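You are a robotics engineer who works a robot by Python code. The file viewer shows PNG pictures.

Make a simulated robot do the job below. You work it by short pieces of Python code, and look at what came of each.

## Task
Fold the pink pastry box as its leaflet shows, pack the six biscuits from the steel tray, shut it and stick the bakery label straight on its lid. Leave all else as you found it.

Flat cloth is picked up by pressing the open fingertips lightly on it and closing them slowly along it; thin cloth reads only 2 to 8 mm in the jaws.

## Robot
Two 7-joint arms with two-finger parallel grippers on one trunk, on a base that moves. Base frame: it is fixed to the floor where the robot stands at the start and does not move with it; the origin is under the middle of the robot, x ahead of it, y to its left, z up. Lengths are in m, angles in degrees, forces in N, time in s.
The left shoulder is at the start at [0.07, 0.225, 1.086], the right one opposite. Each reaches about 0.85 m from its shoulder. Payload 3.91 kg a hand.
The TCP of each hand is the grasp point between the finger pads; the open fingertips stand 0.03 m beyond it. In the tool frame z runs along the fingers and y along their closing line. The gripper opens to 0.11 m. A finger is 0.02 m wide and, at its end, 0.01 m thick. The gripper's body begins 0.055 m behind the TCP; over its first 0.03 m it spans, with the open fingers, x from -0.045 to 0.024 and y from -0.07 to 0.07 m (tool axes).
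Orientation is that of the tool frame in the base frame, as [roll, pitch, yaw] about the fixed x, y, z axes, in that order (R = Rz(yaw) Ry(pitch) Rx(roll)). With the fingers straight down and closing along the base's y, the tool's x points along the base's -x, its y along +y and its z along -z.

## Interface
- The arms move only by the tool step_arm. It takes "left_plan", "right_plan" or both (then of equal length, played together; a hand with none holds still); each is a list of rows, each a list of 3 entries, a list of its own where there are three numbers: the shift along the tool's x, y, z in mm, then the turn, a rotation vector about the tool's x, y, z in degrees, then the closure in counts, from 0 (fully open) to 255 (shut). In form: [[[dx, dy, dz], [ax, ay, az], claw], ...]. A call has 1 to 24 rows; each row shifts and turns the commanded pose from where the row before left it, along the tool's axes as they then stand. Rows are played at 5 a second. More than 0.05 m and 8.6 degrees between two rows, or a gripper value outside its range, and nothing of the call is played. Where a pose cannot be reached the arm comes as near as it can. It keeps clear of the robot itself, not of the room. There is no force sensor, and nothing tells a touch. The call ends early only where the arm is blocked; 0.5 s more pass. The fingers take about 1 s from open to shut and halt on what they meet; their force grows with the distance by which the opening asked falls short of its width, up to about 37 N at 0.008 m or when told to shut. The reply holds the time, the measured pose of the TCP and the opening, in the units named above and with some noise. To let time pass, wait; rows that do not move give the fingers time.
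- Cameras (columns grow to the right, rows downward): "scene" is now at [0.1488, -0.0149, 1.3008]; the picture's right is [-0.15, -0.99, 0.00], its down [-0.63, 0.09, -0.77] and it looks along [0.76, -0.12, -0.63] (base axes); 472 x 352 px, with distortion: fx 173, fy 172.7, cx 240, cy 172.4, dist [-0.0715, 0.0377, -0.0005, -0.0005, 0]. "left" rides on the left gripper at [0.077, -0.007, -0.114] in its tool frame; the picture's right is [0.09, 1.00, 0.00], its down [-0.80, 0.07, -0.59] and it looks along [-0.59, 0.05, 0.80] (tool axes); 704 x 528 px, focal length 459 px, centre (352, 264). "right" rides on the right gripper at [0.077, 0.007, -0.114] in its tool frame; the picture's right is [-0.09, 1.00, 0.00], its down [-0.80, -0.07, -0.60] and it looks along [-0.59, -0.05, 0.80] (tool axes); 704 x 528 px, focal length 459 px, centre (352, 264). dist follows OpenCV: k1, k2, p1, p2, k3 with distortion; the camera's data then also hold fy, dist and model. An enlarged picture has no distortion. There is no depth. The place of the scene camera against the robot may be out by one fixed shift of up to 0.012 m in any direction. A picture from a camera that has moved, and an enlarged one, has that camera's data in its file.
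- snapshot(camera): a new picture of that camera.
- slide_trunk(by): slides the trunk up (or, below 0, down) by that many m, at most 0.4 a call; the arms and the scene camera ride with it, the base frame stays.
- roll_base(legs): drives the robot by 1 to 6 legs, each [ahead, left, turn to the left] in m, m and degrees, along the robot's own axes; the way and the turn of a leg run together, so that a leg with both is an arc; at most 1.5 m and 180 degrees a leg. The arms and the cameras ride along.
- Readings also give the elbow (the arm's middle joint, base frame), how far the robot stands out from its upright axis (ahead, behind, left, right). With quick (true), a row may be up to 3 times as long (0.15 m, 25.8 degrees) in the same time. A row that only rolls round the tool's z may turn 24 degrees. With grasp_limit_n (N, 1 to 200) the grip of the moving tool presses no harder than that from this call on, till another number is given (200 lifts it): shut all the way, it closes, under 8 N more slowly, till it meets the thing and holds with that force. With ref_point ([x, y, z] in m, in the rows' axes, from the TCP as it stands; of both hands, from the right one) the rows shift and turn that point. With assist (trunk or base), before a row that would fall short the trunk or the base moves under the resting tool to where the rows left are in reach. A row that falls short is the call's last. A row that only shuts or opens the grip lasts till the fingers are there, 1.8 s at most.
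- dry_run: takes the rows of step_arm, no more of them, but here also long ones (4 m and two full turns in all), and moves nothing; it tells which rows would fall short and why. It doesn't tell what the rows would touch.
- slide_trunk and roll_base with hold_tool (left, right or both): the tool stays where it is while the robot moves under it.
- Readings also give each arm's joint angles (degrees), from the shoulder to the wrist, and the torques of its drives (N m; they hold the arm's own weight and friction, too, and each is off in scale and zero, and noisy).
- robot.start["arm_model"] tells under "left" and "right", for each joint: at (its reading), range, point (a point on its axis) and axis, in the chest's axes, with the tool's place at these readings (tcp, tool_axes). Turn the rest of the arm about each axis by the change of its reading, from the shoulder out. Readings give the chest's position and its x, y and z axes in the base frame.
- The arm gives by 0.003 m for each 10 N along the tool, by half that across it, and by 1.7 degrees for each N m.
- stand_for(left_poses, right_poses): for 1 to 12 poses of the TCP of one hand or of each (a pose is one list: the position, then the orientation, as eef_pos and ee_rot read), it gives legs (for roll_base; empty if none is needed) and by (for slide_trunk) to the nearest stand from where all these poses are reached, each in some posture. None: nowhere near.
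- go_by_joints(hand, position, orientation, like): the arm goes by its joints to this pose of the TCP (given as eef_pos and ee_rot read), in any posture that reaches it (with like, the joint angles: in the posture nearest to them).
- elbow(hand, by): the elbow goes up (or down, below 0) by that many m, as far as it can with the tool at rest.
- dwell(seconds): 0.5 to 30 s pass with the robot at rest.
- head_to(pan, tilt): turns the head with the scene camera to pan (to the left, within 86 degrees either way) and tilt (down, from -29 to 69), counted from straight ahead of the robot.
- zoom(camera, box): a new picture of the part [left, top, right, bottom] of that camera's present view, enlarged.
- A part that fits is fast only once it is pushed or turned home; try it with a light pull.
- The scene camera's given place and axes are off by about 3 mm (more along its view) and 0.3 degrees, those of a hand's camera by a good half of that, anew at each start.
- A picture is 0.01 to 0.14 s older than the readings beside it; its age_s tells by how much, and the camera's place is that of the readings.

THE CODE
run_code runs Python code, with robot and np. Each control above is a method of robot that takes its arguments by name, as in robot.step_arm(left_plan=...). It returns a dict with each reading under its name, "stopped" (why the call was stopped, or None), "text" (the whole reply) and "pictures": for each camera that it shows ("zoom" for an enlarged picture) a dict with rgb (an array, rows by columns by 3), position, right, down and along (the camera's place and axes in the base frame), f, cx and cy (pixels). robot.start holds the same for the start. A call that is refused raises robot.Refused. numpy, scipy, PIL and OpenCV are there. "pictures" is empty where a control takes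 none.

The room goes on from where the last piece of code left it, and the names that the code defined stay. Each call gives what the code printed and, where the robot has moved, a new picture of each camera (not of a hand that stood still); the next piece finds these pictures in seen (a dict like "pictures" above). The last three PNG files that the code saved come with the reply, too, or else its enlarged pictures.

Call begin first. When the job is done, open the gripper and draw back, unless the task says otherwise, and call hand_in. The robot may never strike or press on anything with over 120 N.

Request:
begin()

```text
The code runs in /workdir/runs/start0.
t: 0.0
left_eef_pos: [0.497, 0.1198, 1.0244]
left_ee_rot: [180.0, -0.1, -180.0]
left_gripper_width: 0.11
left_joint angles: [135.6, 22.2, -117.5, 89.8, -83.7, 41.3, 149.5]
left_joint torques: [16.73, -0.02, 7.36, -6.1, -0.02, 0.01, -0.03]
left_elbow: [0.2733, 0.3258, 1.283]
right_eef_pos: [0.4334, -0.2716, 1.0854]
right_ee_rot: [-180.0, -0.1, 179.9]
right_gripper_width: 0.1101
right_joint angles: [-14.3, 146.3, 33.9, 103.0, -81.1, 53.7, 132.6]
right_joint torques: [7.45, 4.12, 4.37, -4.93, 0.04, 0.06, -0.13]
right_elbow: [0.1482, -0.3791, 1.331]
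trunk travel left (down, up): [-0.581, 0.359]
robot x, y, heading: [0.0015, -0.0028, -0.2]
stands out: [0.549, 0.265, 0.398, 0.463]
chest position: [0.005, -0.0004, 1.0851]
chest axes: [[1.0, 0.0, -0.0038], [0.0, 1.0, 0.0006], [0.0038, -0.0006, 1.0]]
head pan, tilt: [-8.6, 39.1]
at 0 s; pictures: scene, right, left
```

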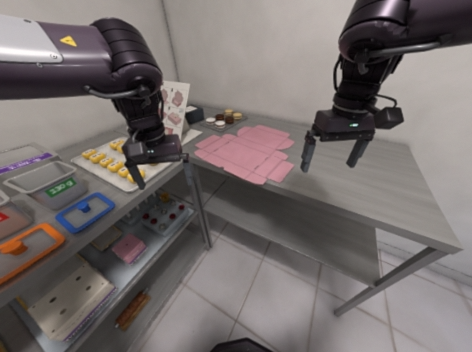

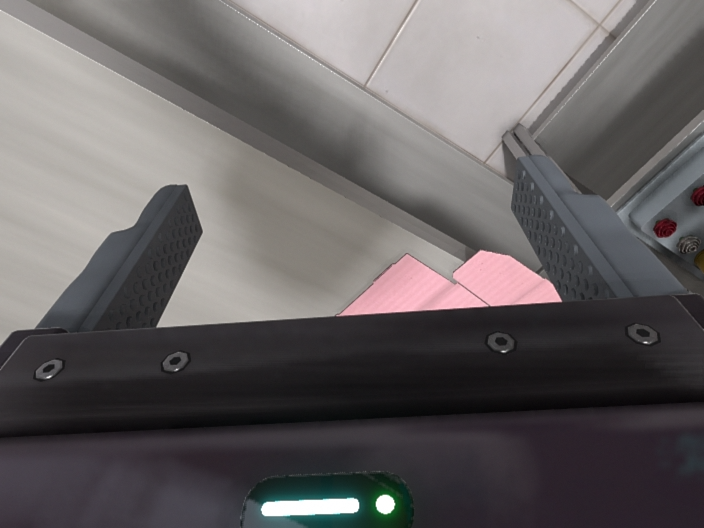

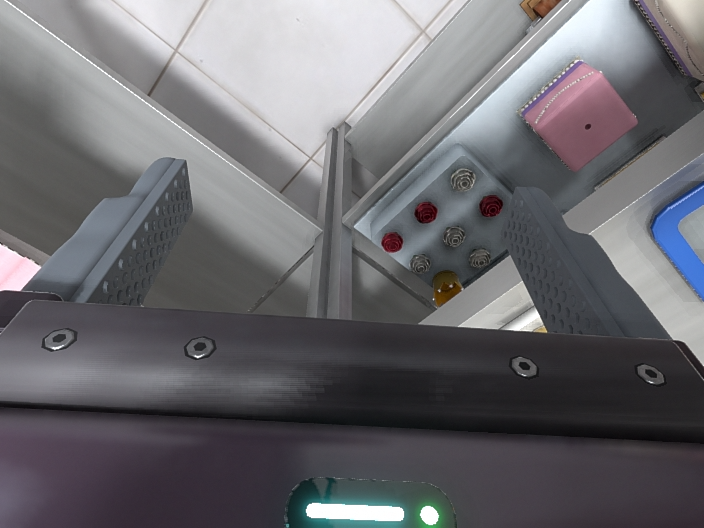

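```python
import time, json
print(robot.start.keys())
print(robot.start["text"])
print(json.dumps(robot.start["arm_model"], default=lambda o: o.tolist()))
for k,v in robot.start["pictures"].items():
    print(k,{a:b for a,b in v.items() if a!='rgb'})
r=robot.zoom(camera="scene", box=[150,70,310,190])
r=robot.zoom(camera="scene", box=[50,100,210,220])
print(r["text"])
```

```text
dict_keys(['stopped', 'text', 't', 'left_eef_pos', 'left_ee_rot', 'left_gripper_width', 'left_joint angles', 'left_joint torques', 'left_elbow', 'right_eef_pos', 'right_ee_rot', 'right_gripper_width', 'right_joint angles', 'right_joint torques', 'right_elbow', 'trunk travel left (down, up)', 'robot x, y, heading', 'stands out', 'chest position', 'chest axes', 'head pan, tilt', 'pictures', 'arm_model'])
t: 0.0
left_eef_pos: [0.497, 0.1198, 1.0244]
left_ee_rot: [180.0, -0.1, -180.0]
left_gripper_width: 0.11
left_joint angles: [135.6, 22.2, -117.5, 89.8, -83.7, 41.3, 149.5]
left_joint torques: [16.73, -0.02, 7.36, -6.1, -0.02, 0.01, -0.03]
left_elbow: [0.2733, 0.3258, 1.283]
right_eef_pos: [0.4334, -0.2716, 1.0854]
right_ee_rot: [-180.0, -0.1, 179.9]
right_gripper_width: 0.1101
right_joint angles: [-14.3, 146.3, 33.9, 103.0, -81.1, 53.7, 132.6]
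right_joint torques: [7.45, 4.12, 4.37, -4.93, 0.04, 0.06, -0.13]
right_elbow: [0.1482, -0.3791, 1.331]
trunk travel left (down, up): [-0.581, 0.359]
robot x, y, heading: [0.0015, -0.0028, -0.2]
stands out: [0.549, 0.265, 0.398, 0.463]
chest position: [0.005, -0.0004, 1.0851]
chest axes: [[1.0, 0.0, -0.0038], [0.0, 1.0, 0.0006], [0.0038, -0.0006, 1.0]]
head pan, tilt: [-8.6, 39.1]
{"left": {"at": [135.57, 22.2, -117.46, 89.8, -83.72, 41.31, 149.54], "range": [[-66.0, 170.0], [-23.0, 147.0], [-147.0, 147.0], [2.0, 144.0], [-84.0, 84.0], [-115.0, 115.0], [-172.0, 172.0]], "point": [[0.0659, 0.1556, 0.0004], [0.0659, 0.2256, 0.0003], [0.124, 0.2597, 0.06], [0.2709, 0.3227, 0.1977], [0.4452, 0.0965, 0.1886], [0.4882, 0.1216, 0.1325], [0.4885, 0.1216, 0.0775]], "axis": [[0.0, -1.0, 0.0006], [-0.7167, 0.0004, 0.6974], [-0.6457, -0.3782, -0.6634], [0.5145, 0.4265, -0.7439], [-0.6437, -0.3811, -0.6636], [-0.5069, 0.862, -0.0033], [-0.0057, 0.0005, 1.0]], "slides": [false, false, false, false, false, false, false], "tcp": [0.4893, 0.1215, -0.0575], "tool_axes": [[-1.0, -0.0001, -0.0057], [-0.0001, 1.0, -0.0005], [0.0057, -0.0005, -1.0]]}, "right": {"at": [-14.26, 146.33, 33.88, 103.01, -81.13, 53.7, 132.59], "range": [[-66.0, 170.0], [-23.0, 147.0], [-147.0, 147.0], [2.0, 144.0], [-84.0, 84.0], [-115.0, 115.0], [-172.0, 172.0]], "point": [[0.0659, -0.1544, 0.0005], [0.0659, -0.2244, 0.0006], [0.084, -0.2742, 0.0733], [0.1441, -0.3813, 0.2448], [0.3835, -0.2256, 0.2364], [0.4247, -0.2701, 0.1923], [0.425, -0.2702, 0.1373]], "axis": [[0.0, -1.0, 0.0006], [-0.9701, 0.0001, 0.2427], [0.202, -0.554, 0.8077], [-0.4291, 0.6912, 0.5814], [0.3951, -0.4353, 0.809], [0.7364, 0.6765, 0.0043], [0.0067, -0.0009, -1.0]], "slides": [false, false, false, false, false, false, false], "tcp": [0.4259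, -0.2703, 0.0023], "tool_axes": [[-1.0, 0.0004, -0.0067], [0.0004, 1.0, -0.0009], [0.0067, -0.0009, -1.0]]}}
scene {'position': array([ 0.1488, -0.0149,  1.3008]), 'right': array([-0.1487, -0.9889,  0.    ]), 'down': array([-0.6267,  0.0942, -0.7735]), 'along': array([ 0.7649, -0.115 , -0.6338]), 'f': 173.0, 'cx': 240.0, 'cy': 172.4, 'fy': 172.7, 'dist': array([-0.0715,  0.0377, -0.0005, -0.0005,  0.    ]), 'model': 'radial', 'age_s': 0.015}
right {'position': array([ 0.3574, -0.2641,  1.1999]), 'right': array([8.790e-02, 9.961e-01, 2.000e-04]), 'down': array([ 0.8026, -0.071 ,  0.5922]), 'along': array([ 0.5899, -0.0518, -0.8058]), 'f': 459.0, 'cx': 352.0, 'cy': 264.0, 'age_s': 0.032}
left {'position': array([0.4199, 0.114 , 1.1393]), 'right': array([-8.87e-02,  9.96e-01, -5.00e-04]), 'down': array([0.8023, 0.0717, 0.5925]), 'along': array([ 0.5902,  0.0521, -0.8055]), 'f': 459.0, 'cx': 352.0, 'cy': 264.0, 'age_s': 0.017}
2.83 times; it has an f, cx and cy of its own
at 0 s; pictures: 002_zoom.png, 003_zoom.png
```

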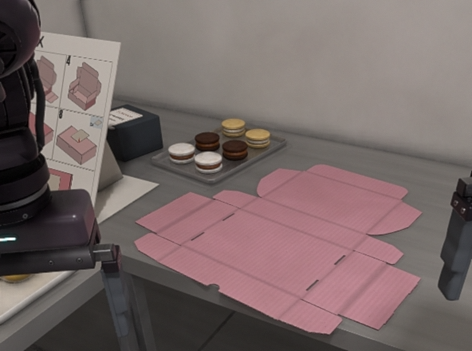

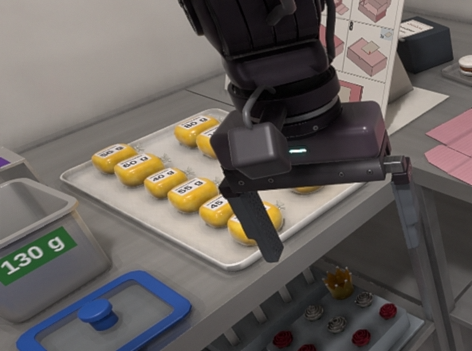

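```python
import numpy as np, cv2
from PIL import Image, ImageDraw
from scipy.spatial.transform import Rotation as Rot, Slerp
np.set_printoptions(precision=4, suppress=True, linewidth=160)
S={'last':robot.start}
grip={'left':0,'right':0}
def upd(r):
    if 'left_eef_pos' in r or 'right_eef_pos' in r:
        d=dict(S['last']); d.update(r); S['last']=d
    if r.get('stopped'): print("STOPPED:",r['stopped'])
    return r
def pose(h):
    r=S['last']; return np.array(r[h+'_eef_pos'],float), Rot.from_euler('xyz',r[h+'_ee_rot'],degrees=True)
def show():
    r=S['last']
    for h in ('left','right'):
        print(h, r[h+'_eef_pos'], r[h+'_ee_rot'], 'w',r[h+'_gripper_width'],'q',r[h+'_joint angles'])
    print('t',r['t'],'base',r['robot x, y, heading'],'chest',r['chest position'])
def rows_between(p0,R0,p1,R1,n,g):
    sl=Slerp([0,1],Rot.concatenate([R0,R1])); rows=[]; pp,RR=p0,R0
    for i in range(1,n+1):
        p=p0+(p1-p0)*i/n; R=sl(i/n)
        rows.append([(RR.inv().apply(p-pp)*1000).tolist(), np.degrees((RR.inv()*R).as_rotvec()).tolist(), int(g)])
        pp,RR=p,R
    return rows
def nrows(p0,R0,p1,R1,step=0.04,ang=7):
    return max(1,int(np.ceil(np.linalg.norm(p1-p0)/step)),int(np.ceil(np.degrees((R0.inv()*R1).magnitude())/ang)))
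def move(h,p1,R1=None,step=0.04,ang=7,g=None,**kw):
    p0,R0=pose(h); p1=np.array(p1,float)
    if R1 is None: R1=R0
    if g is not None: grip[h]=g
    rows=rows_between(p0,R0,p1,R1,nrows(p0,R0,p1,R1,step,ang),grip[h])
    for i in range(0,len(rows),24):
        r=upd(robot.step_arm(**{h+'_plan':rows[i:i+24]},**kw))
        if r['stopped']: break
    return r
r=move('left',[0.36,0.36,1.15])
print(r['text'])
r=robot.zoom(camera="scene", box=[135,70,215,150])
```

```text
t: 2.2
left_eef_pos: [0.4119, 0.2699, 1.1015]
left_ee_rot: [180.0, -0.2, -180.0]
left_gripper_width: 0.11
left_joint angles: [169.5, 34.6, -145.4, 105.2, -84.8, 55.5, 131.3]
left_joint torques: [10.6, -6.69, 5.94, -7.61, -0.03, 0.03, -0.08]
left_elbow: [0.13, 0.3861, 1.3344]
left hand out of reach, approached as far as the arm can: row 6 (row 6: joint 1, 3, 5 at its end (1 is at the shoulder); short by 0.04 m and 0.0 degrees)
right_eef_pos: [0.4337, -0.2713, 1.0854]
right_ee_rot: [-180.0, -0.1, 179.9]
right_gripper_width: 0.1101
right_joint angles: [-14.5, 146.4, 33.8, 102.9, -81.0, 53.7, 132.5]
right_joint torques: [7.17, 3.71, 4.59, -4.62, 0.08, 0.0, -0.1]
right_elbow: [0.1489, -0.3829, 1.3312]
left joints allow a turn about the tool's z of: [300.0, -40.0]
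trunk travel left (down, up): [-0.581, 0.359]
robot x, y, heading: [0.0015, -0.0028, -0.2]
stands out: [0.487, 0.265, 0.466, 0.462]
chest position: [0.0037, -0.0004, 1.086]
chest axes: [[1.0, 0.0, -0.0033], [0.0, 1.0, 0.0], [0.0033, 0.0, 1.0]]
head pan, tilt: [-8.6, 39.1]
at 2 s; pictures: scene, left, 005_zoom.png
```

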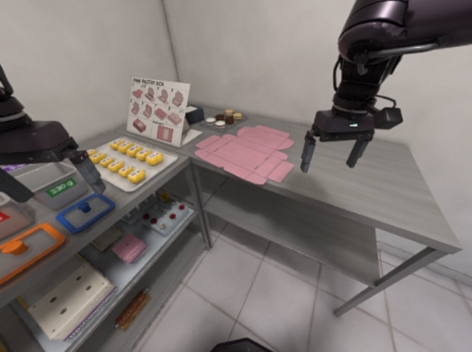

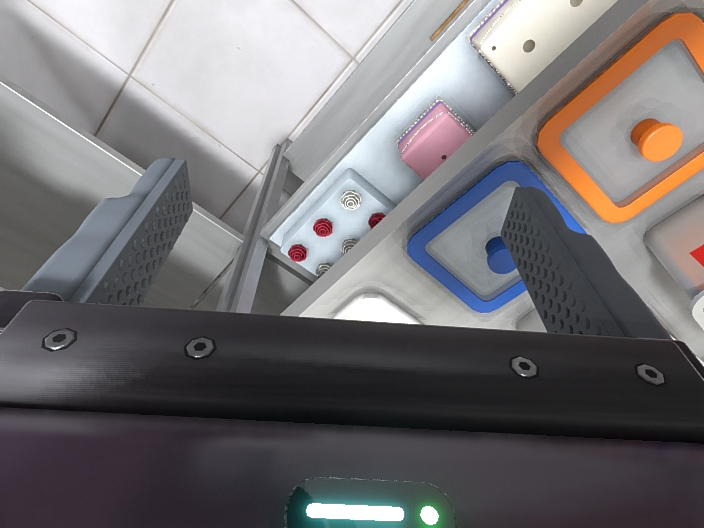

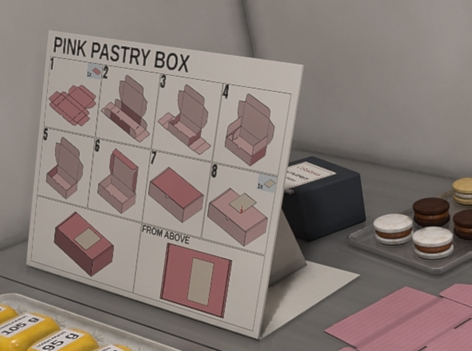

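```python
def ray(c,u,v):
    if 'dist' in c and c['dist'] is not None and np.any(c['dist']):
        K=np.array([[c['f'],0,c['cx']],[0,c.get('fy',c['f']),c['cy']],[0,0,1]])
        x,y=cv2.undistortPoints(np.array([[[u,v]]],float),K,np.array(c['dist'],float))[0,0]
    else:
        x,y=(u-c['cx'])/c['f'],(v-c['cy'])/c.get('fy',c['f'])
    d=np.array(c['along'])+x*np.array(c['right'])+y*np.array(c['down'])
    return np.array(c['position'],float), d/np.linalg.norm(d)
def proj(c,P):
    P=np.atleast_2d(P)-c['position']
    z=P@c['along']; x=P@c['right']/z; y=P@c['down']/z
    if 'dist' in c and c['dist'] is not None and np.any(c['dist']):
        k1,k2,p1,p2,k3=c['dist']; r2=x*x+y*y; k=1+k1*r2+k2*r2*r2+k3*r2**3
        x,y=x*k+2*p1*x*y+p2*(r2+2*x*x), y*k+p1*(r2+2*y*y)+2*p2*x*y
    return np.stack([c['f']*x+c['cx'],c.get('fy',c['f'])*y+c['cy']],1)
def onz(c,u,v,z):
    o,d=ray(c,u,v); return o+d*(z-o[2])/d[2]
def tri(obs):
    A=np.zeros((3,3)); b=np.zeros(3); rs=[ray(*o) for o in obs]
    for o,d in rs:
        M=np.eye(3)-np.outer(d,d); A+=M; b+=M@o
    P=np.linalg.solve(A,b)
    return P,[round(float(np.linalg.norm(np.cross(P-o,d))),4) for o,d in rs]
sc=seen['scene']; rc=robot.start['pictures']['right']
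zz=robot.zoom(camera="scene", box=[225,130,305,190])['pictures']['zoom']
print({a:b for a,b in zz.items() if a!='rgb'})
print(tri([(sc,279,182),(rc,407,254)]))
z2=robot.zoom(camera="scene", box=[120,72,199,151])['pictures']['zoom']
print(z2['rgb'].shape)
```

```text
{'position': array([ 0.1481, -0.0142,  1.3015]), 'right': array([-0.1487, -0.9889,  0.0005]), 'down': array([-0.6263,  0.0938, -0.7739]), 'along': array([ 0.7653, -0.1153, -0.6333]), 'f': 996.9, 'cx': 89.4, 'cy': 248.1, 'age_s': 0.047}
(array([ 0.6042, -0.2342,  0.8563]), [0.0019, 0.0019])
(351, 472, 3)
at 2 s; pictures: 007_zoom.png, 008_zoom.png
```

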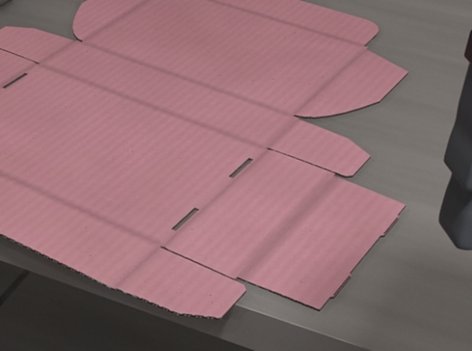

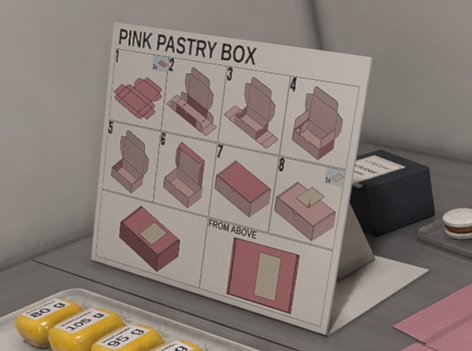

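```python
ZT=0.855
for n,(u,v) in dict(edgeL=(195,162),edgeR=(462,250),farR=(409,147),leafBL=(127,131),leafBR=(180,147),tray=(222,122),disp=(195,115),ltab1=(190,158),ltab2=(0,290)).items():
    print(n,onz(sc,u,v,ZT))
def ortho(c,z,x0,x1,y0,y1,res=0.002,org=(0,0),ang=0):
    # picture with +x(local) up, +y(local) left
    xs=np.arange(x1,x0,-res); ys=np.arange(y1,y0,-res)
    X,Y=np.meshgrid(xs,ys,indexing='ij'); a=np.radians(ang)
    P=np.stack([org[0]+X*np.cos(a)-Y*np.sin(a),org[1]+X*np.sin(a)+Y*np.cos(a),np.full_like(X,z)],-1).reshape(-1,3)
    uv=proj(c,P); bad=((P-c['position'])@c['along'])<0.02; uv[bad]=-10
    uv=uv.reshape(X.shape+(2,)).astype(np.float32)
    return cv2.remap(c['rgb'],uv[...,0],uv[...,1],cv2.INTER_CUBIC)
im=ortho(sc,ZT,0.0,1.5,-0.9,0.9,0.002)
Image.fromarray(im).save('o.png')
```

```text
edgeL [0.789  0.0904 0.855 ]
edgeR [ 0.2801 -0.6267  0.855 ]
farR [ 0.7631 -0.9937  0.855 ]
leafBL [1.1741 0.5138 0.855 ]
leafBR [0.9317 0.1724 0.855 ]
tray [ 1.2087 -0.0575  0.855 ]
disp [1.3617 0.1212 0.855 ]
ltab1 [0.8243 0.1148 0.855 ]
ltab2 [0.3627 0.4831 0.855 ]
at 2 s; pictures: o.png
```

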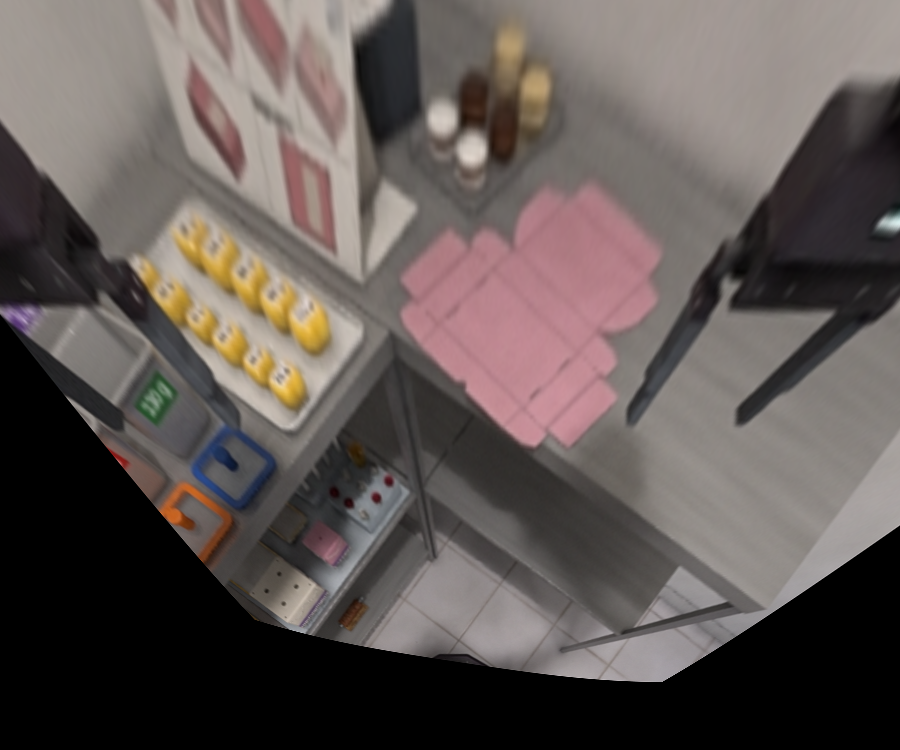

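```python
from scipy.optimize import least_squares
AM=robot.start['arm_model']
def rotm(a,t):
    a=np.array(a,float); a/=np.linalg.norm(a); K=np.array([[0,-a[2],a[1]],[a[2],0,-a[0]],[-a[1],a[0],0]])
    return np.eye(3)+np.sin(t)*K+(1-np.cos(t))*K@K
def fk_chest(h,q,full=False):
    m=AM[h]; R=np.eye(3); t=np.zeros(3); pts=[]; axs=[]
    for i in range(7):
        p=np.array(m['point'][i]); a=np.array(m['axis'][i])
        pts.append(R@p+t); axs.append(R@a)
        Ri=rotm(a,np.radians(q[i]-m['at'][i]))
        t=t+R@(p-Ri@p); R=R@Ri
    P=R@np.array(m['tcp'])+t; RR=R@np.array(m['tool_axes']).T
    if full: return P,RR,np.array(pts),np.array(axs)
    return P,RR
def chest():
    r=S['last']; return np.array(r['chest position']), np.array(r['chest axes']).T
def fk(h,q,ch=None,full=False):
    c,C=ch or chest(); o=fk_chest(h,q,full)
    if full: return C@o[0]+c, C@o[1], o[2]@C.T+c, o[3]@C.T
    return C@o[0]+c, C@o[1]
def ik(h,p,R,q0,ch=None,iters=60,wnull=0.0):
    lim=np.array(AM[h]['range']); q=np.clip(np.array(q0,float),lim[:,0],lim[:,1]); Rm=R.as_matrix() if isinstance(R,Rot) else R
    for it in range(iters):
        P,RR,pts,axs=fk(h,q,ch,True)
        e=np.r_[p-P,0.3*Rot.from_matrix(Rm@RR.T).as_rotvec()]
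        if np.linalg.norm(e)<2e-4 and (wnull==0 or it>25): break
        J=np.vstack([np.cross(axs,P-pts).T,0.3*axs.T])
        act=np.ones(7,bool)
        for _ in range(3):
            Ja=J*act
            Ji=Ja.T@np.linalg.inv(Ja@Ja.T+1e-3*np.eye(6))
            dq=Ji@e
            if wnull and it<=22:
                mid=lim.mean(1); hw=(lim[:,1]-lim[:,0])/2; u=(q-mid)/hw
                gq=-wnull*u**5*act; dq+=gq-Ji@(Ja@gq)
            bad=((q<=lim[:,0]+1e-6)&(dq<0))|((q>=lim[:,1]-1e-6)&(dq>0))
            if not (bad&act).any(): break
            act&=~bad
        dq=np.degrees(dq); m=np.abs(dq).max()
        if m>20: dq*=20/m
        q=np.clip(q+dq,lim[:,0],lim[:,1])
    P,RR=fk(h,q,ch); e=np.r_[p-P,0.3*Rot.from_matrix(Rm@RR.T).as_rotvec()]
    return q,np.linalg.norm(e)
def margin(h,q):
    lim=np.array(AM[h]['range']); return np.minimum(q-lim[:,0],lim[:,1]-q).min()
rng=np.random.default_rng(0)
def iks(h,p,R,n=30,ch=None):
    lim=np.array(AM[h]['range']); out=[]
    for i in range(n):
        q,e=ik(h,np.array(p,float),R,rng.uniform(lim[:,0],lim[:,1]),ch,iters=70,wnull=0.5)
        if e<1e-3 and all(np.abs(q-o).max()>20 for o in out): out.append(q)
    out.sort(key=lambda q:-margin(h,q)); return out
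for h in ('left','right'):
    P,RR=fk(h,S['last'][h+'_joint angles']); print(P,pose(h)[0])
def Rax(z,x=None,y=None):
    z=np.array(z,float); z/=np.linalg.norm(z)
    if x is not None:
        x=np.array(x,float); x=x-z*(x@z); x/=np.linalg.norm(x); y=np.cross(z,x)
    else:
        y=np.array(y,float); y=y-z*(y@z); y/=np.linalg.norm(y); x=np.cross(y,z)
    return Rot.from_matrix(np.stack([x,y,z],1))
t0=time.time()
Rv=Rax([0.95,0.1,-0.05],x=[0,0,1])
for q in iks('left',[0.62,0.28,1.13],Rv): print(q.round(0),margin('left',q).round(0),fk('left',q,full=True)[2][3])
print(time.time()-t0)
```

```text
[0.4079 0.2705 1.1019] [0.4119 0.2699 1.1015]
[ 0.4303 -0.2708  1.0856] [ 0.4337 -0.2713  1.0854]
[ 91.  72. -76. 119. -27. -51. -74.] 25.0 [0.1801 0.5048 1.0924]
[  41.   54.  -18.  119.  -27.  -57. -105.] 25.0 [0.2036 0.4627 0.9595]
[-27. 121.  34. 120. -22. -46. -49.] 24.0 [0.1607 0.4756 1.2256]
[ 34. -18.  10. 120.  17. -62. 145.] 5.0 [0.2462 0.1371 0.8593]
2.0037343502044678
at 2 s; pictures: none, as the robot has not moved
```

```python
def eul(R): return R.as_euler('xyz',degrees=True).tolist()
def goj(h,p,R,like=None):
    kw=dict(hand=h,position=list(map(float,p)),orientation=eul(R))
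    if like is not None: kw['like']=[float(x) for x in like]
    return upd(robot.go_by_joints(**kw))
Rv=Rax([0.97,0.12,0.1],x=[0,0,1])
q,e=ik('left',np.array([0.64,0.27,1.15]),Rv,[91,72,-76,119,-27,-51,-74]); print(q,e)
r=goj('left',[0.64,0.27,1.15],Rv,q); show()
```

```text
[ 90.4314  68.7422 -82.8589 116.2023  -1.572  -54.3619 -92.1931] 0.00010653417016069061
left [0.6398, 0.2701, 1.1503] [1.7, -84.5, -174.6] w 0.11 q [145.0, 57.8, -142.3, 117.0, -7.5, -53.6, -59.8]
right [0.4345, -0.2706, 1.0851] [-180.0, -0.1, 179.9] w 0.1101 q [-14.3, 146.5, 33.8, 102.7, -81.3, 53.9, 132.3]
t 6.5 base [0.0015, -0.0028, -0.2] chest [0.0042, 0.0006, 1.0839]
at 7 s; pictures: scene, left
```

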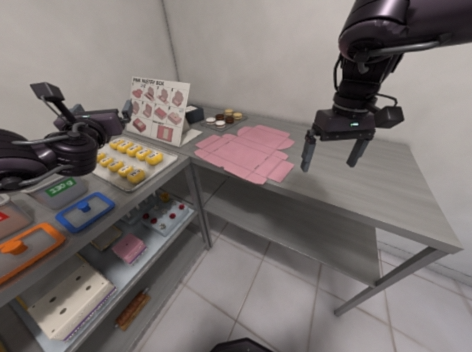

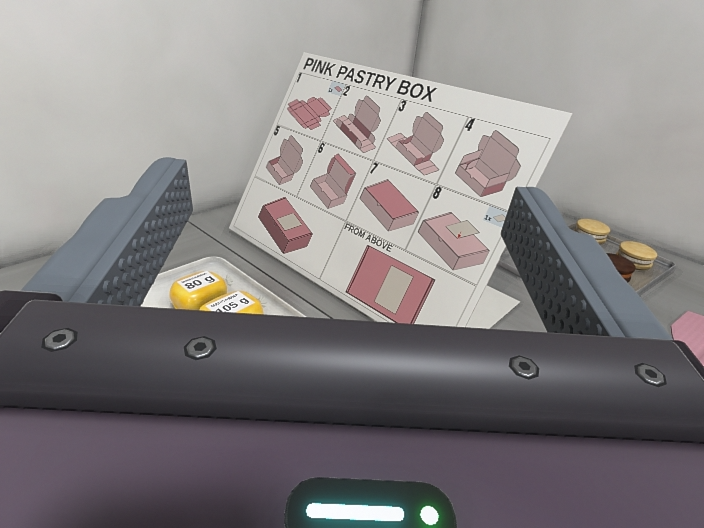

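```python
def zoom(cam,box): return robot.zoom(camera=cam,box=[int(b) for b in box])['pictures']['zoom']
a=zoom('left',[275,70,395,160]); b=zoom('left',[380,95,540,215]); c=zoom('left',[255,125,375,215])
```

```text
at 7 s; pictures: 011_zoom.png, 012_zoom.png, 013_zoom.png
```

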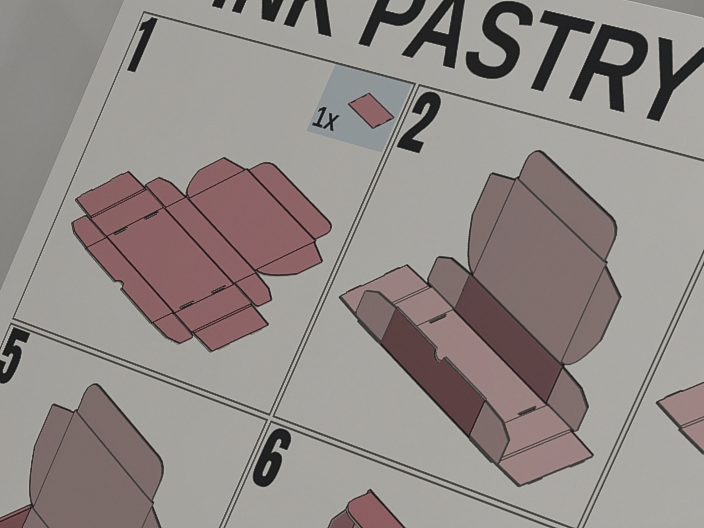

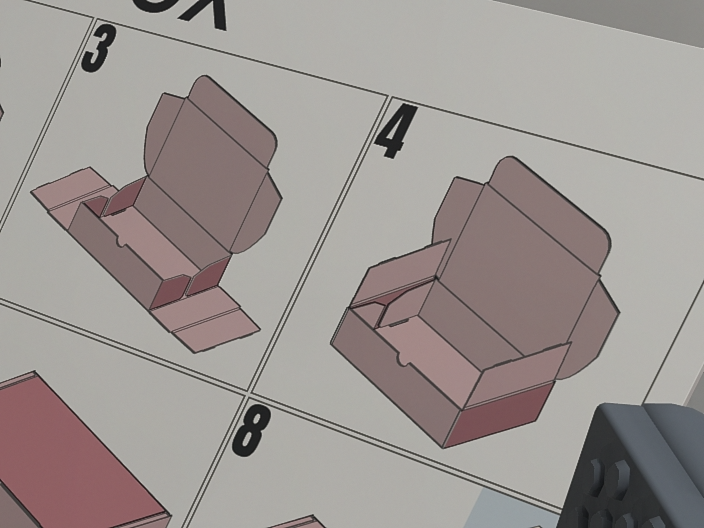

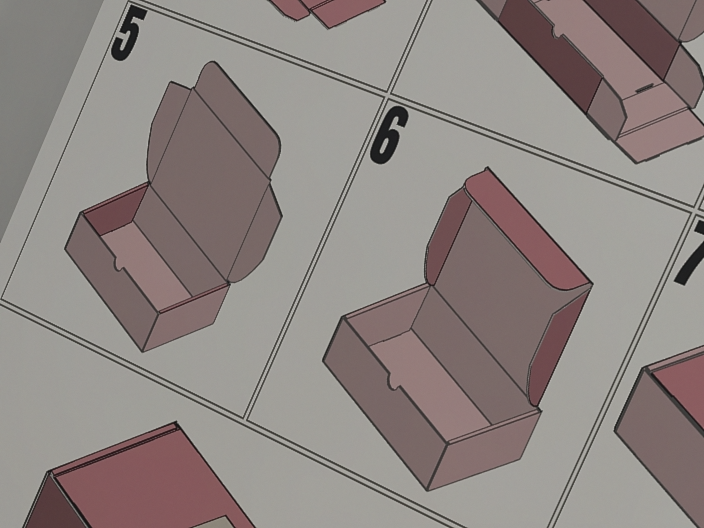

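```python
a=zoom('left',[350,160,510,280]); b=zoom('left',[320,215,480,335]); c=zoom('left',[230,180,350,270])
```

```text
at 7 s; pictures: 014_zoom.png, 015_zoom.png, 016_zoom.png
```

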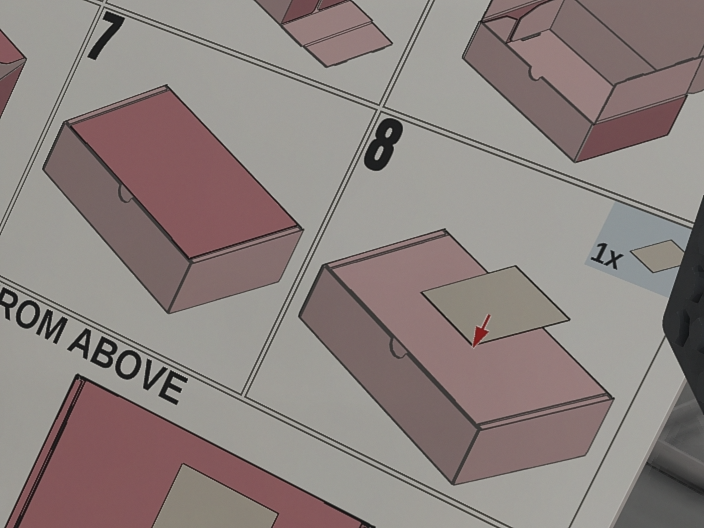

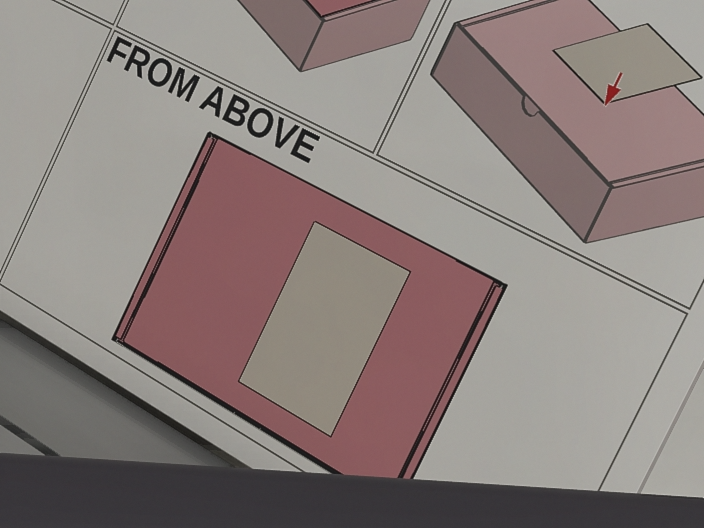

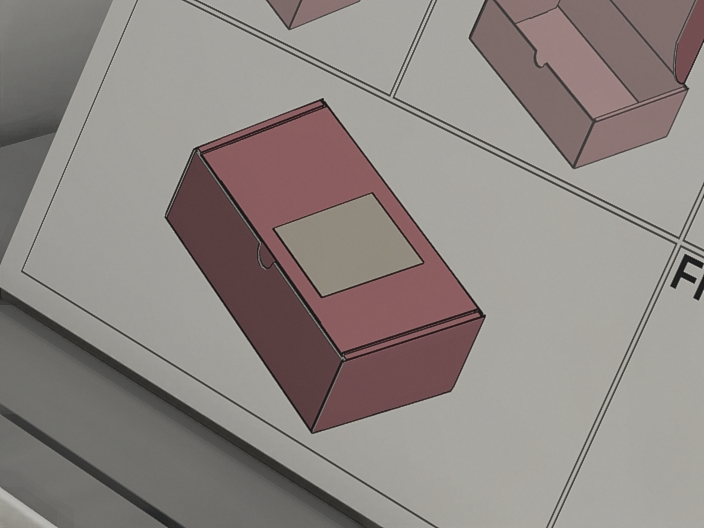

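```python
lc=seen['left']
TL,e1=tri([(lc,304,53),(z2,113.5,22)]); TR,e2=tri([(lc,572,113),(z2,372,58)]); BL,e3=tri([(lc,229,230),(z2,91,260)])
print(TL,e1,TR,e2,BL,e3)
ex=(TR-TL); W=np.linalg.norm(ex); ex/=W; ey=BL-TL; ey-=ex*(ey@ex); H=np.linalg.norm(ey); ey/=H; print(W,H,ex,ey)
def planeimg(c,o,ex,ey,w,h,res):
    A,B=np.meshgrid(np.arange(0,w,res),np.arange(0,h,res))
    P=o+A[...,None]*ex+B[...,None]*ey
    uv=proj(c,P.reshape(-1,3)).reshape(A.shape+(2,)).astype(np.float32)
    return cv2.remap(c['rgb'],uv[...,0],uv[...,1],cv2.INTER_CUBIC)
Image.fromarray(planeimg(b,TL+ex*W*0.48+ey*H*0.64,ex,ey,W*0.52,H*0.36,0.00025)).save('leaf_above.png')
Image.fromarray(planeimg(c,TL+ey*H*0.64,ex,ey,W*0.52,H*0.36,0.00025)).save('leaf_fin.png')
d=zoom('left',[225,45,580,310])
Image.fromarray(planeimg(d,TL,ex,ey,W,H,0.0004)).save('leaf_all.png')
```

```text
[1.275  0.4183 1.1247] [0.0011, 0.0011] [1.0343 0.0837 1.124 ] [0.0018, 0.0018] [1.1617 0.5094 0.8632] [0.0007, 0.0007]
0.4122289280762333 0.2990741872056134 [-0.584  -0.8118 -0.0018] [-0.393   0.2846 -0.8744]
at 7 s; pictures: leaf_above.png, leaf_fin.png, leaf_all.png
```

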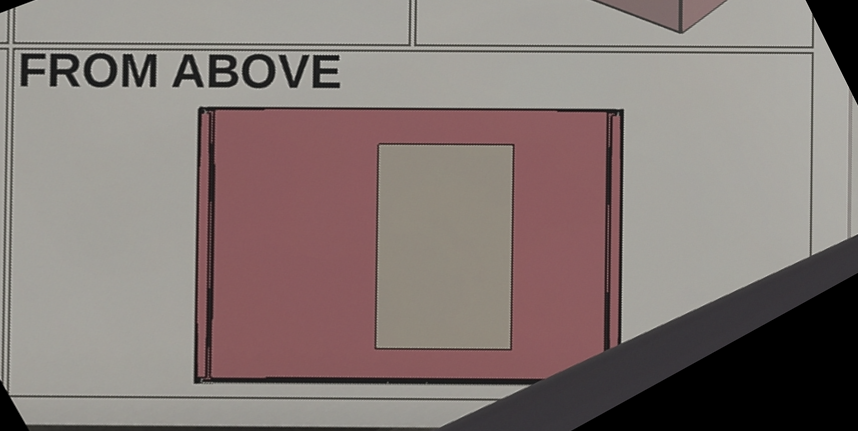

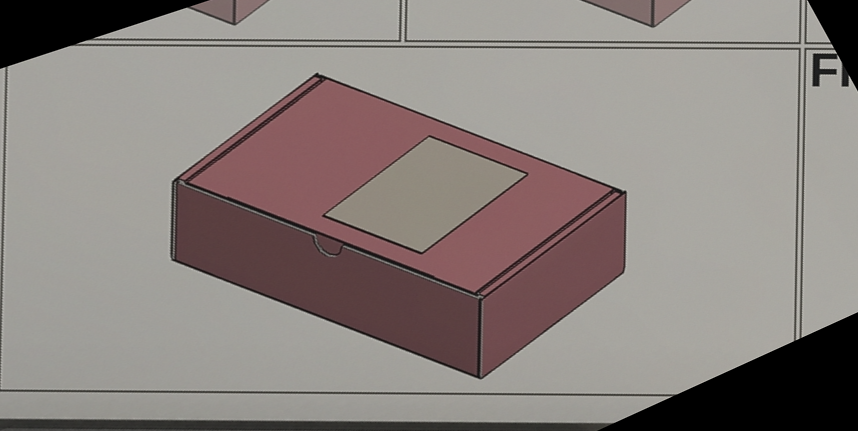

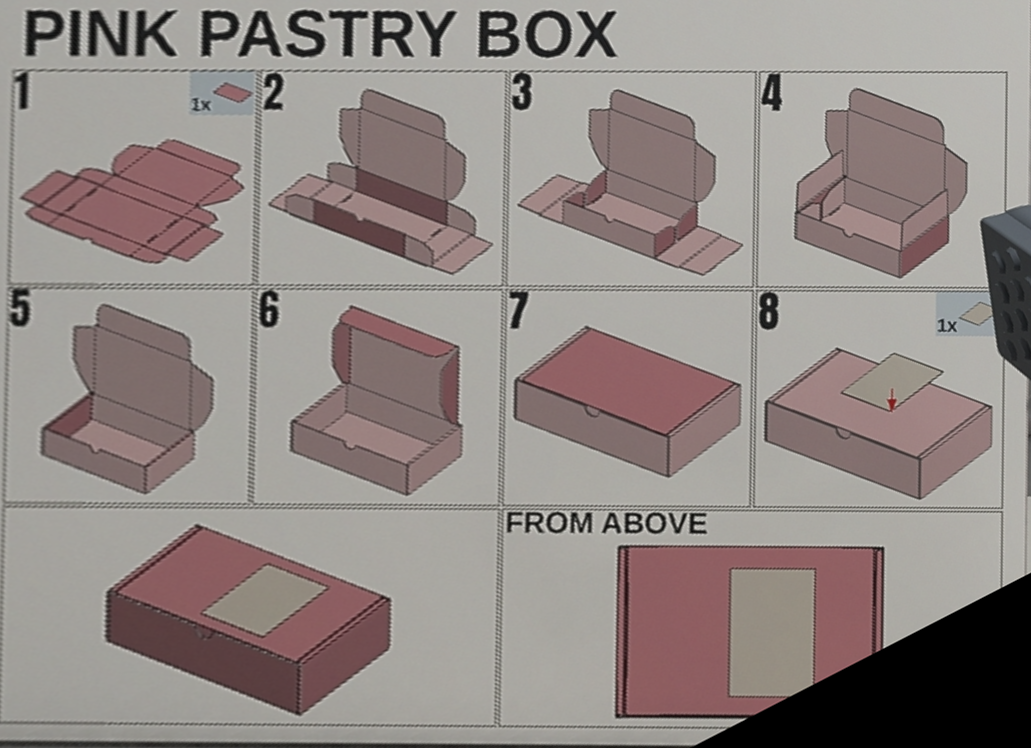

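```python
r=upd(robot.slide_trunk(by=0.12))
r=upd(robot.roll_base(legs=[[0,0,-35.6],[0.17,0.14,0]])); print(r['text'])
r=upd(robot.head_to(pan=10,tilt=50))
```

```text
t: 12.6
left_eef_pos: [0.898, -0.1387, 1.2698]
left_ee_rot: [1.0, -84.3, 150.5]
left_gripper_width: 0.11
left_joint angles: [144.5, 58.2, -142.1, 117.1, -6.6, -53.8, -61.0]
left_joint torques: [14.46, -7.3, 10.19, -4.12, 1.07, -0.78, -0.11]
left_elbow: [0.6449, 0.2934, 1.3348]
right_eef_pos: [0.4156, -0.4599, 1.2058]
right_ee_rot: [-179.9, -0.1, 144.2]
right_gripper_width: 0.1101
right_joint angles: [-14.2, 146.4, 33.9, 102.9, -81.3, 53.9, 132.4]
right_joint torques: [7.6, 3.67, 4.66, -4.73, -0.02, 0.0, -0.1]
right_elbow: [0.12, -0.3834, 1.45]
trunk travel left (down, up): [-0.701, 0.239]
robot x, y, heading: [0.2219, 0.0129, -35.9]
stands out: [0.679, 0.265, 0.554, 0.461]
chest position: [0.2242, 0.012, 1.2067]
chest axes: [[0.8126, -0.5828, -0.0038], [0.5828, 0.8126, -0.0005], [0.0034, -0.0018, 1.0]]
head pan, tilt: [-8.5, 39.1]
at 14 s; pictures: scene, right, left
```

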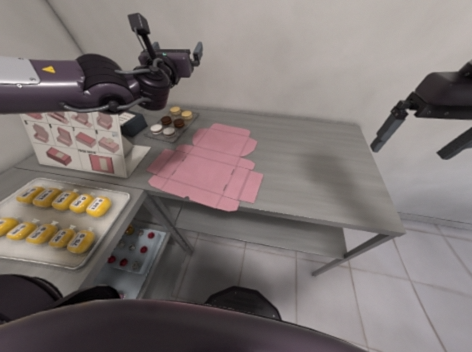

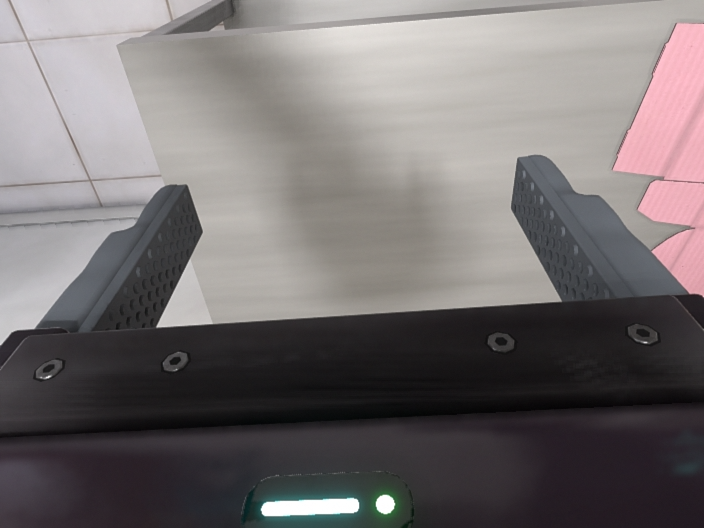

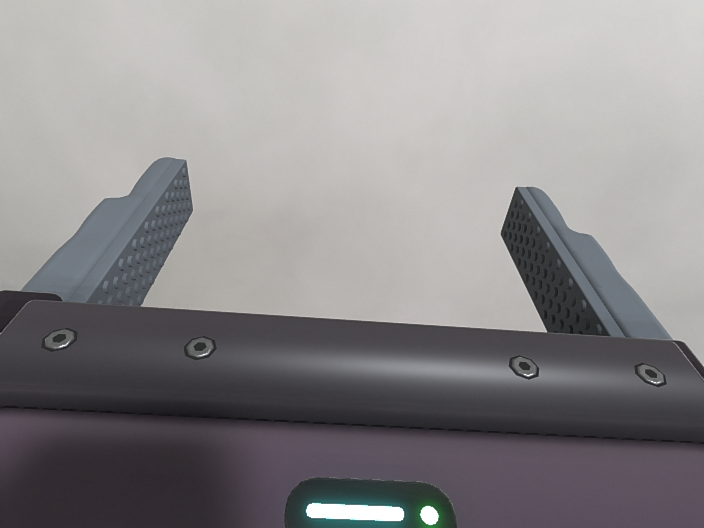

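```python
TA=np.radians(-35.8); TO=np.array([0.83,0.115,0.855]); RT=Rot.from_euler('z',TA)
def W_(p): return RT.apply(np.array(p,float))+TO
def T_(P): return RT.inv().apply(np.array(P,float)-TO)
def RW(z,x=None,y=None): return RT*Rax(z,x,y)
def tpose(h):
    p,R=pose(h); return T_(p), RT.inv()*R
def showt():
    r=S['last']
    for h in ('left','right'):
        p,R=tpose(h); M=R.as_matrix()
        print(h,'T',p,'x',M[:,0].round(2),'y',M[:,1].round(2),'z',M[:,2].round(2),'w',r[h+'_gripper_width'],'q',r[h+'_joint angles'])
    print('t',r['t'],'chestT',T_(r['chest position']),'hdg',r['robot x, y, heading'][2])
showt()
def sd(a): return np.sin(np.radians(a))
def cd(a): return np.cos(np.radians(a))
Rs=RW([sd(25),0,-cd(25)],x=[1,0,0])
for pt in ([0.12,-0.15,0.28],[0.2,0.0,0.28]):
  for q in iks('left',W_(pt),Rs): print(q.round(0),margin('left',q).round(0),T_(fk('left',q,full=True)[2][3]))
```

```text
left T [ 0.2035 -0.1662  0.4148] x [-0.1  -0.01  1.  ] y [ 0.13 -0.99  0.  ] z [0.99 0.13 0.1 ] w 0.11 q [144.5, 58.1, -142.1, 117.1, -6.6, -53.8, -60.9]
right T [ 0.0001 -0.709   0.3507] x [-1.  0.  0.] y [-0.  1. -0.] z [-0. -0. -1.] w 0.1101 q [-14.3, 146.4, 33.9, 102.8, -81.3, 53.9, 132.4]
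t 13.8 chestT [-0.4315 -0.4382  0.3517] hdg -35.9
[-28. 136.  37. 103. -60.  19. -38.] 11.0 [-0.2462 -0.0111  0.5402]
[ 132.   54. -114.  100.  -79.    8.  -45.] 5.0 [-0.2182  0.0196  0.4728]
[152. -23. 143. 105.  47.  24.  15.] 0.0 [-0.2218 -0.3181  0.5934]
[125.  -3. 117.  66.  69.  20.  25.] 15.0 [-0.115  -0.2074  0.5169]
[-39. 138.  28.  71. -53.  31. -61.] 9.0 [-0.2091 -0.0181  0.519 ]
[ 122.   51. -112.   63.  -77.   11.  -78.] 7.0 [-0.1908  0.0105  0.4516]
at 14 s; pictures: none, as the robot has not moved
```

```python
def mv(h,pt,R=None,**kw): return move(h,W_(pt),R,**kw)
r=mv('left',[0.16,-0.17,0.30],Rs); showt()
if 'out of reach' in r['text']: print(r['text'])
V1=r['pictures']
```

```text
left T [ 0.1634 -0.1713  0.2989] x [ 0.91 -0.    0.42] y [-0. -1.  0.] z [ 0.42 -0.   -0.91] w 0.11 q [135.8, 43.4, -121.3, 90.5, -72.9, 14.7, -44.8]
right T [ 0.0002 -0.7105  0.3489] x [-1.  0.  0.] y [-0.  1. -0.] z [-0. -0. -1.] w 0.1101 q [-14.2, 146.4, 33.9, 102.8, -81.3, 53.9, 132.3]
t 16.5 chestT [-0.4314 -0.4402  0.3505] hdg -35.9
at 16 s; pictures: scene, left
```

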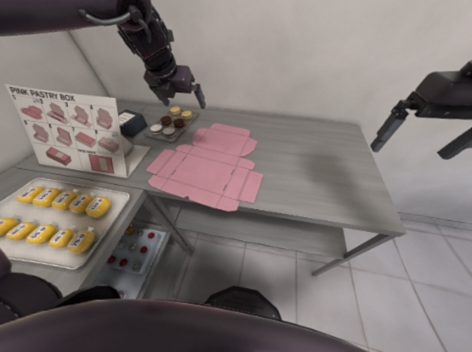

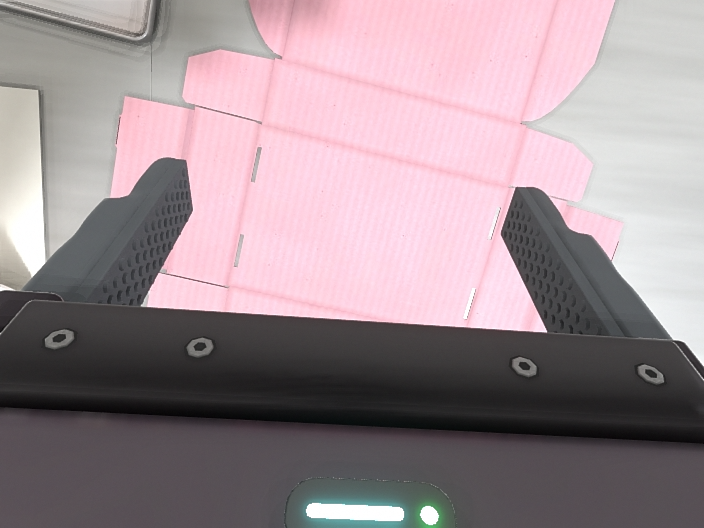

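```python
r=mv('left',[0.06,-0.20,0.30],Rs); V2=r['pictures']; Image.fromarray(V2['left']['rgb']).save('v2.png')
r=mv('left',[0.29,-0.22,0.30],Rs); V3=r['pictures']; Image.fromarray(V3['left']['rgb']).save('v3.png')
showt()
Rs2=RW([sd(45),0.35,-cd(45)],x=[1,0.3,1])
r=mv('left',[0.29,-0.02,0.30],Rs2); V4=r['pictures']; showt()
if 'out of reach' in r['text']: print(r['text'])
```

```text
Traceback (most recent call last):
  File "code13", line 2, in <module>
    r=mv('left',[0.06,-0.20,0.30],Rs); V2=r['pictures']; Image.fromarray(V2['left']['rgb']).save('v2.png')
                                                                         ~~^^^^^^^^
KeyError: 'left'
at 17 s; pictures: scene, left
```

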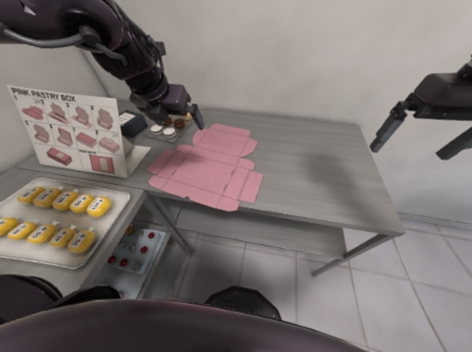

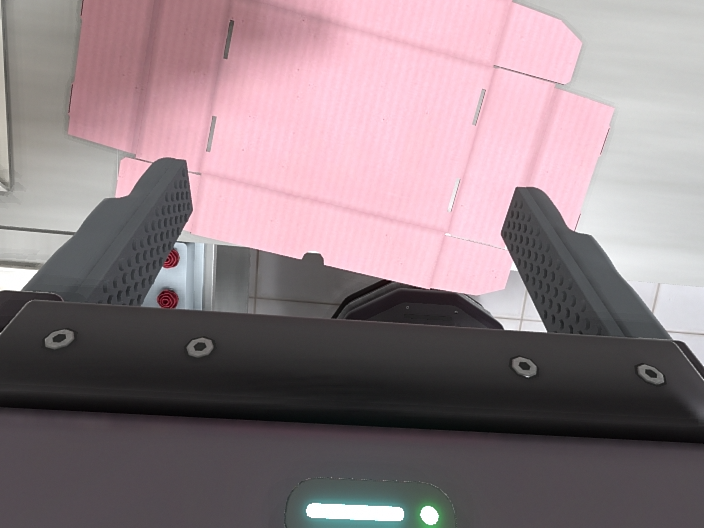

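```python
def snap(cam):
    r=robot.snapshot(camera=cam); return r['pictures'][cam]
V2=seen['left']
r=mv('left',[0.16,-0.20,0.30],Rs); V1=snap('left'); Image.fromarray(V1['rgb']).save('v1.png')
r=mv('left',[0.29,-0.22,0.30],Rs); V3=snap('left'); Image.fromarray(V3['rgb']).save('v3.png')
showt()
Rs2=RW([sd(45),0.35,-cd(45)],x=[1,0.3,1])
r=mv('left',[0.29,-0.04,0.30],Rs2); showt()
if 'out of reach' in r['text']: print(r['text'])
```

```text
left T [ 0.292  -0.2213  0.2994] x [ 0.91 -0.    0.42] y [-0. -1. -0.] z [ 0.42 -0.   -0.91] w 0.11 q [122.2, 13.7, -128.9, 45.8, -66.2, 30.4, -53.8]
right T [ 0.0005 -0.7103  0.3495] x [-1.  0.  0.] y [-0.  1. -0.] z [-0. -0. -1.] w 0.1101 q [-14.1, 146.5, 33.9, 102.9, -81.5, 54.0, 132.2]
t 20.6 chestT [-0.4301 -0.4391  0.3493] hdg -35.9
left T [ 0.2883 -0.0411  0.3001] x [0.65 0.19 0.74] y [ 0.37 -0.93 -0.09] z [ 0.67  0.33 -0.67] w 0.11 q [124.3, 40.6, -124.2, 69.6, -58.8, -10.6, -44.7]
right T [ 0.     -0.7098  0.3504] x [-1.  0.  0.] y [-0.  1. -0.] z [-0. -0. -1.] w 0.1101 q [-14.2, 146.2, 33.9, 103.1, -81.2, 53.7, 132.6]
t 22.1 chestT [-0.431  -0.4409  0.3516] hdg -35.9
at 22 s; pictures: scene, left, v1.png, v3.png
```

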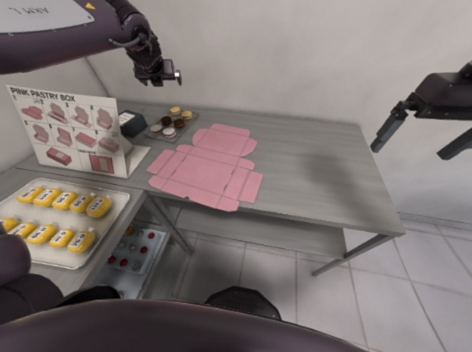

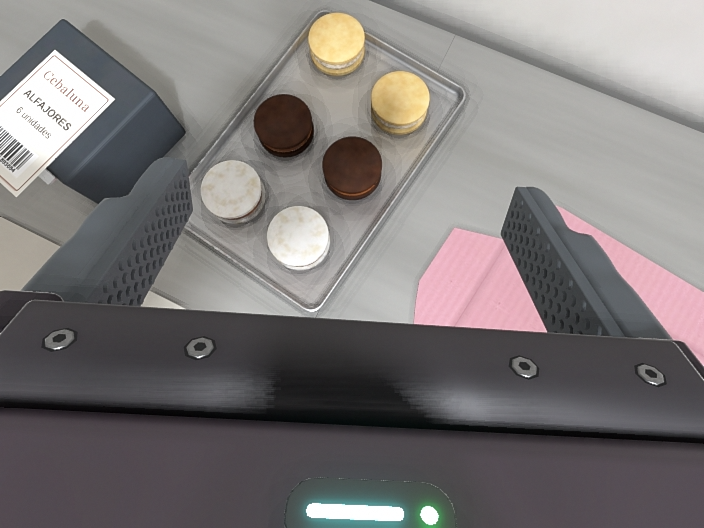

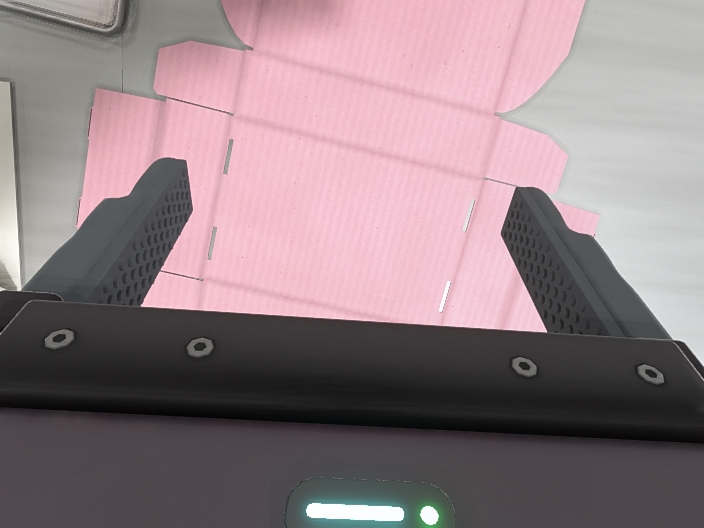

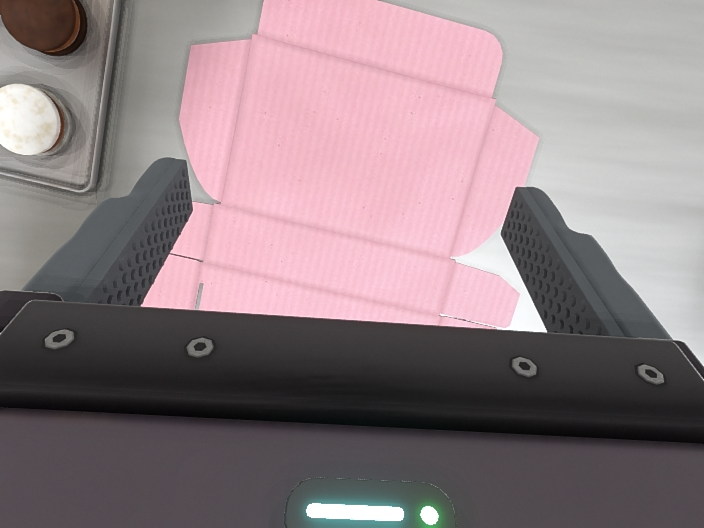

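```python
V4=seen['left']
def trit(obs):
    P,e=tri(obs); return T_(P),e
print(trit([(V1,232,114),(V3,202,261)]))
print(trit([(V1,485,178),(V2,494,66),(V3,441,315)]))
print(trit([(V1,495,114),(V3,451,259),(V2,511,1)]))
print(trit([(V1,252,49),(V3,220,204)]))
print(trit([(V1,599,214),(V2,613,108)]))
print(trit([(V1,447,281),(V2,458,179)]))
def orthoT(c,z,u0,u1,v0,v1,res=0.0005,org=(0,0),ang=0,grid=0.05,name=None):
    # local frame = table frame turned by ang about org; up=+u, left=+v
    a=np.radians(ang); eu=RT.apply([np.cos(a),np.sin(a),0]); ev=RT.apply([-np.sin(a),np.cos(a),0])
    o=W_([org[0],org[1],z])+eu*u1+ev*v1
    im=planeimg(c,o,-ev,-eu,v1-v0,u1-u0,res).copy()
    if grid:
        for u in np.arange(np.ceil(u0/grid)*grid,u1,grid):
            y=int(round((u1-u)/res)); cv2.line(im,(0,y),(12,y),(0,0,255),1); cv2.putText(im,'%.0f'%(u*1000),(14,y+4),0,0.4,(0,0,255),1)
        for v in np.arange(np.ceil(v0/grid)*grid,v1,grid):
            x=int(round((v1-v)/res)); cv2.line(im,(x,0),(x,12),(0,0,255),1); cv2.putText(im,'%.0f'%(v*1000),(x-12,24),0,0.4,(0,0,255),1)
    if name: Image.fromarray(im).save(name)
    return im
```

```text
(array([ 0.2207, -0.0967,  0.0113]), [0.0002, 0.0002])
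(array([ 0.1825, -0.3282,  0.006 ]), [0.0015, 0.001, 0.0006])
(array([ 0.2387, -0.3332,  0.0022]), [0.0032, 0.0015, 0.0033])
(array([ 0.2749, -0.1125,  0.0133]), [0.0002, 0.0002])
(array([ 0.1584, -0.4512, -0.0087]), [0.0001, 0.0001])
(array([ 0.0806, -0.31  , -0.0064]), [0.0011, 0.0011])
at 22 s; pictures: none, as the robot has not moved
```

```python
for V in (V1,V2,V3): print({a:b for a,b in V.items() if a!='rgb'})
org=(0.128,-0.222)
i1=orthoT(V1,0.002,-0.16,0.38,-0.26,0.26,0.0006,org,-9,name='o1.png')
i2=orthoT(V2,0.002,-0.16,0.38,-0.26,0.26,0.0006,org,-9,name='o2.png')
i3=orthoT(V3,0.002,-0.16,0.38,-0.26,0.26,0.0006,org,-9,name='o3.png')
```

```text
{'position': array([ 0.8636, -0.1472,  1.2902]), 'right': array([-0.518 , -0.8549,  0.0292]), 'down': array([-0.8346,  0.5126,  0.2016]), 'along': array([-0.1873,  0.0802, -0.979 ]), 'f': 459.0, 'cx': 352.0, 'cy': 264.0, 'age_s': 0.014}
{'position': array([ 0.7804, -0.0863,  1.2924]), 'right': array([-0.5165, -0.8555,  0.0381]), 'down': array([-0.8355,  0.5131,  0.1964]), 'along': array([-0.1876,  0.0697, -0.9798]), 'f': 459.0, 'cx': 352.0, 'cy': 264.0, 'age_s': 0.032}
{'position': array([ 0.9593, -0.2424,  1.2894]), 'right': array([-0.5188, -0.8542,  0.0357]), 'down': array([-0.8332,  0.5145,  0.2025]), 'along': array([-0.1914,  0.0753, -0.9787]), 'f': 459.0, 'cx': 352.0, 'cy': 264.0, 'age_s': 0.03}
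at 22 s; pictures: o1.png, o2.png, o3.png
```

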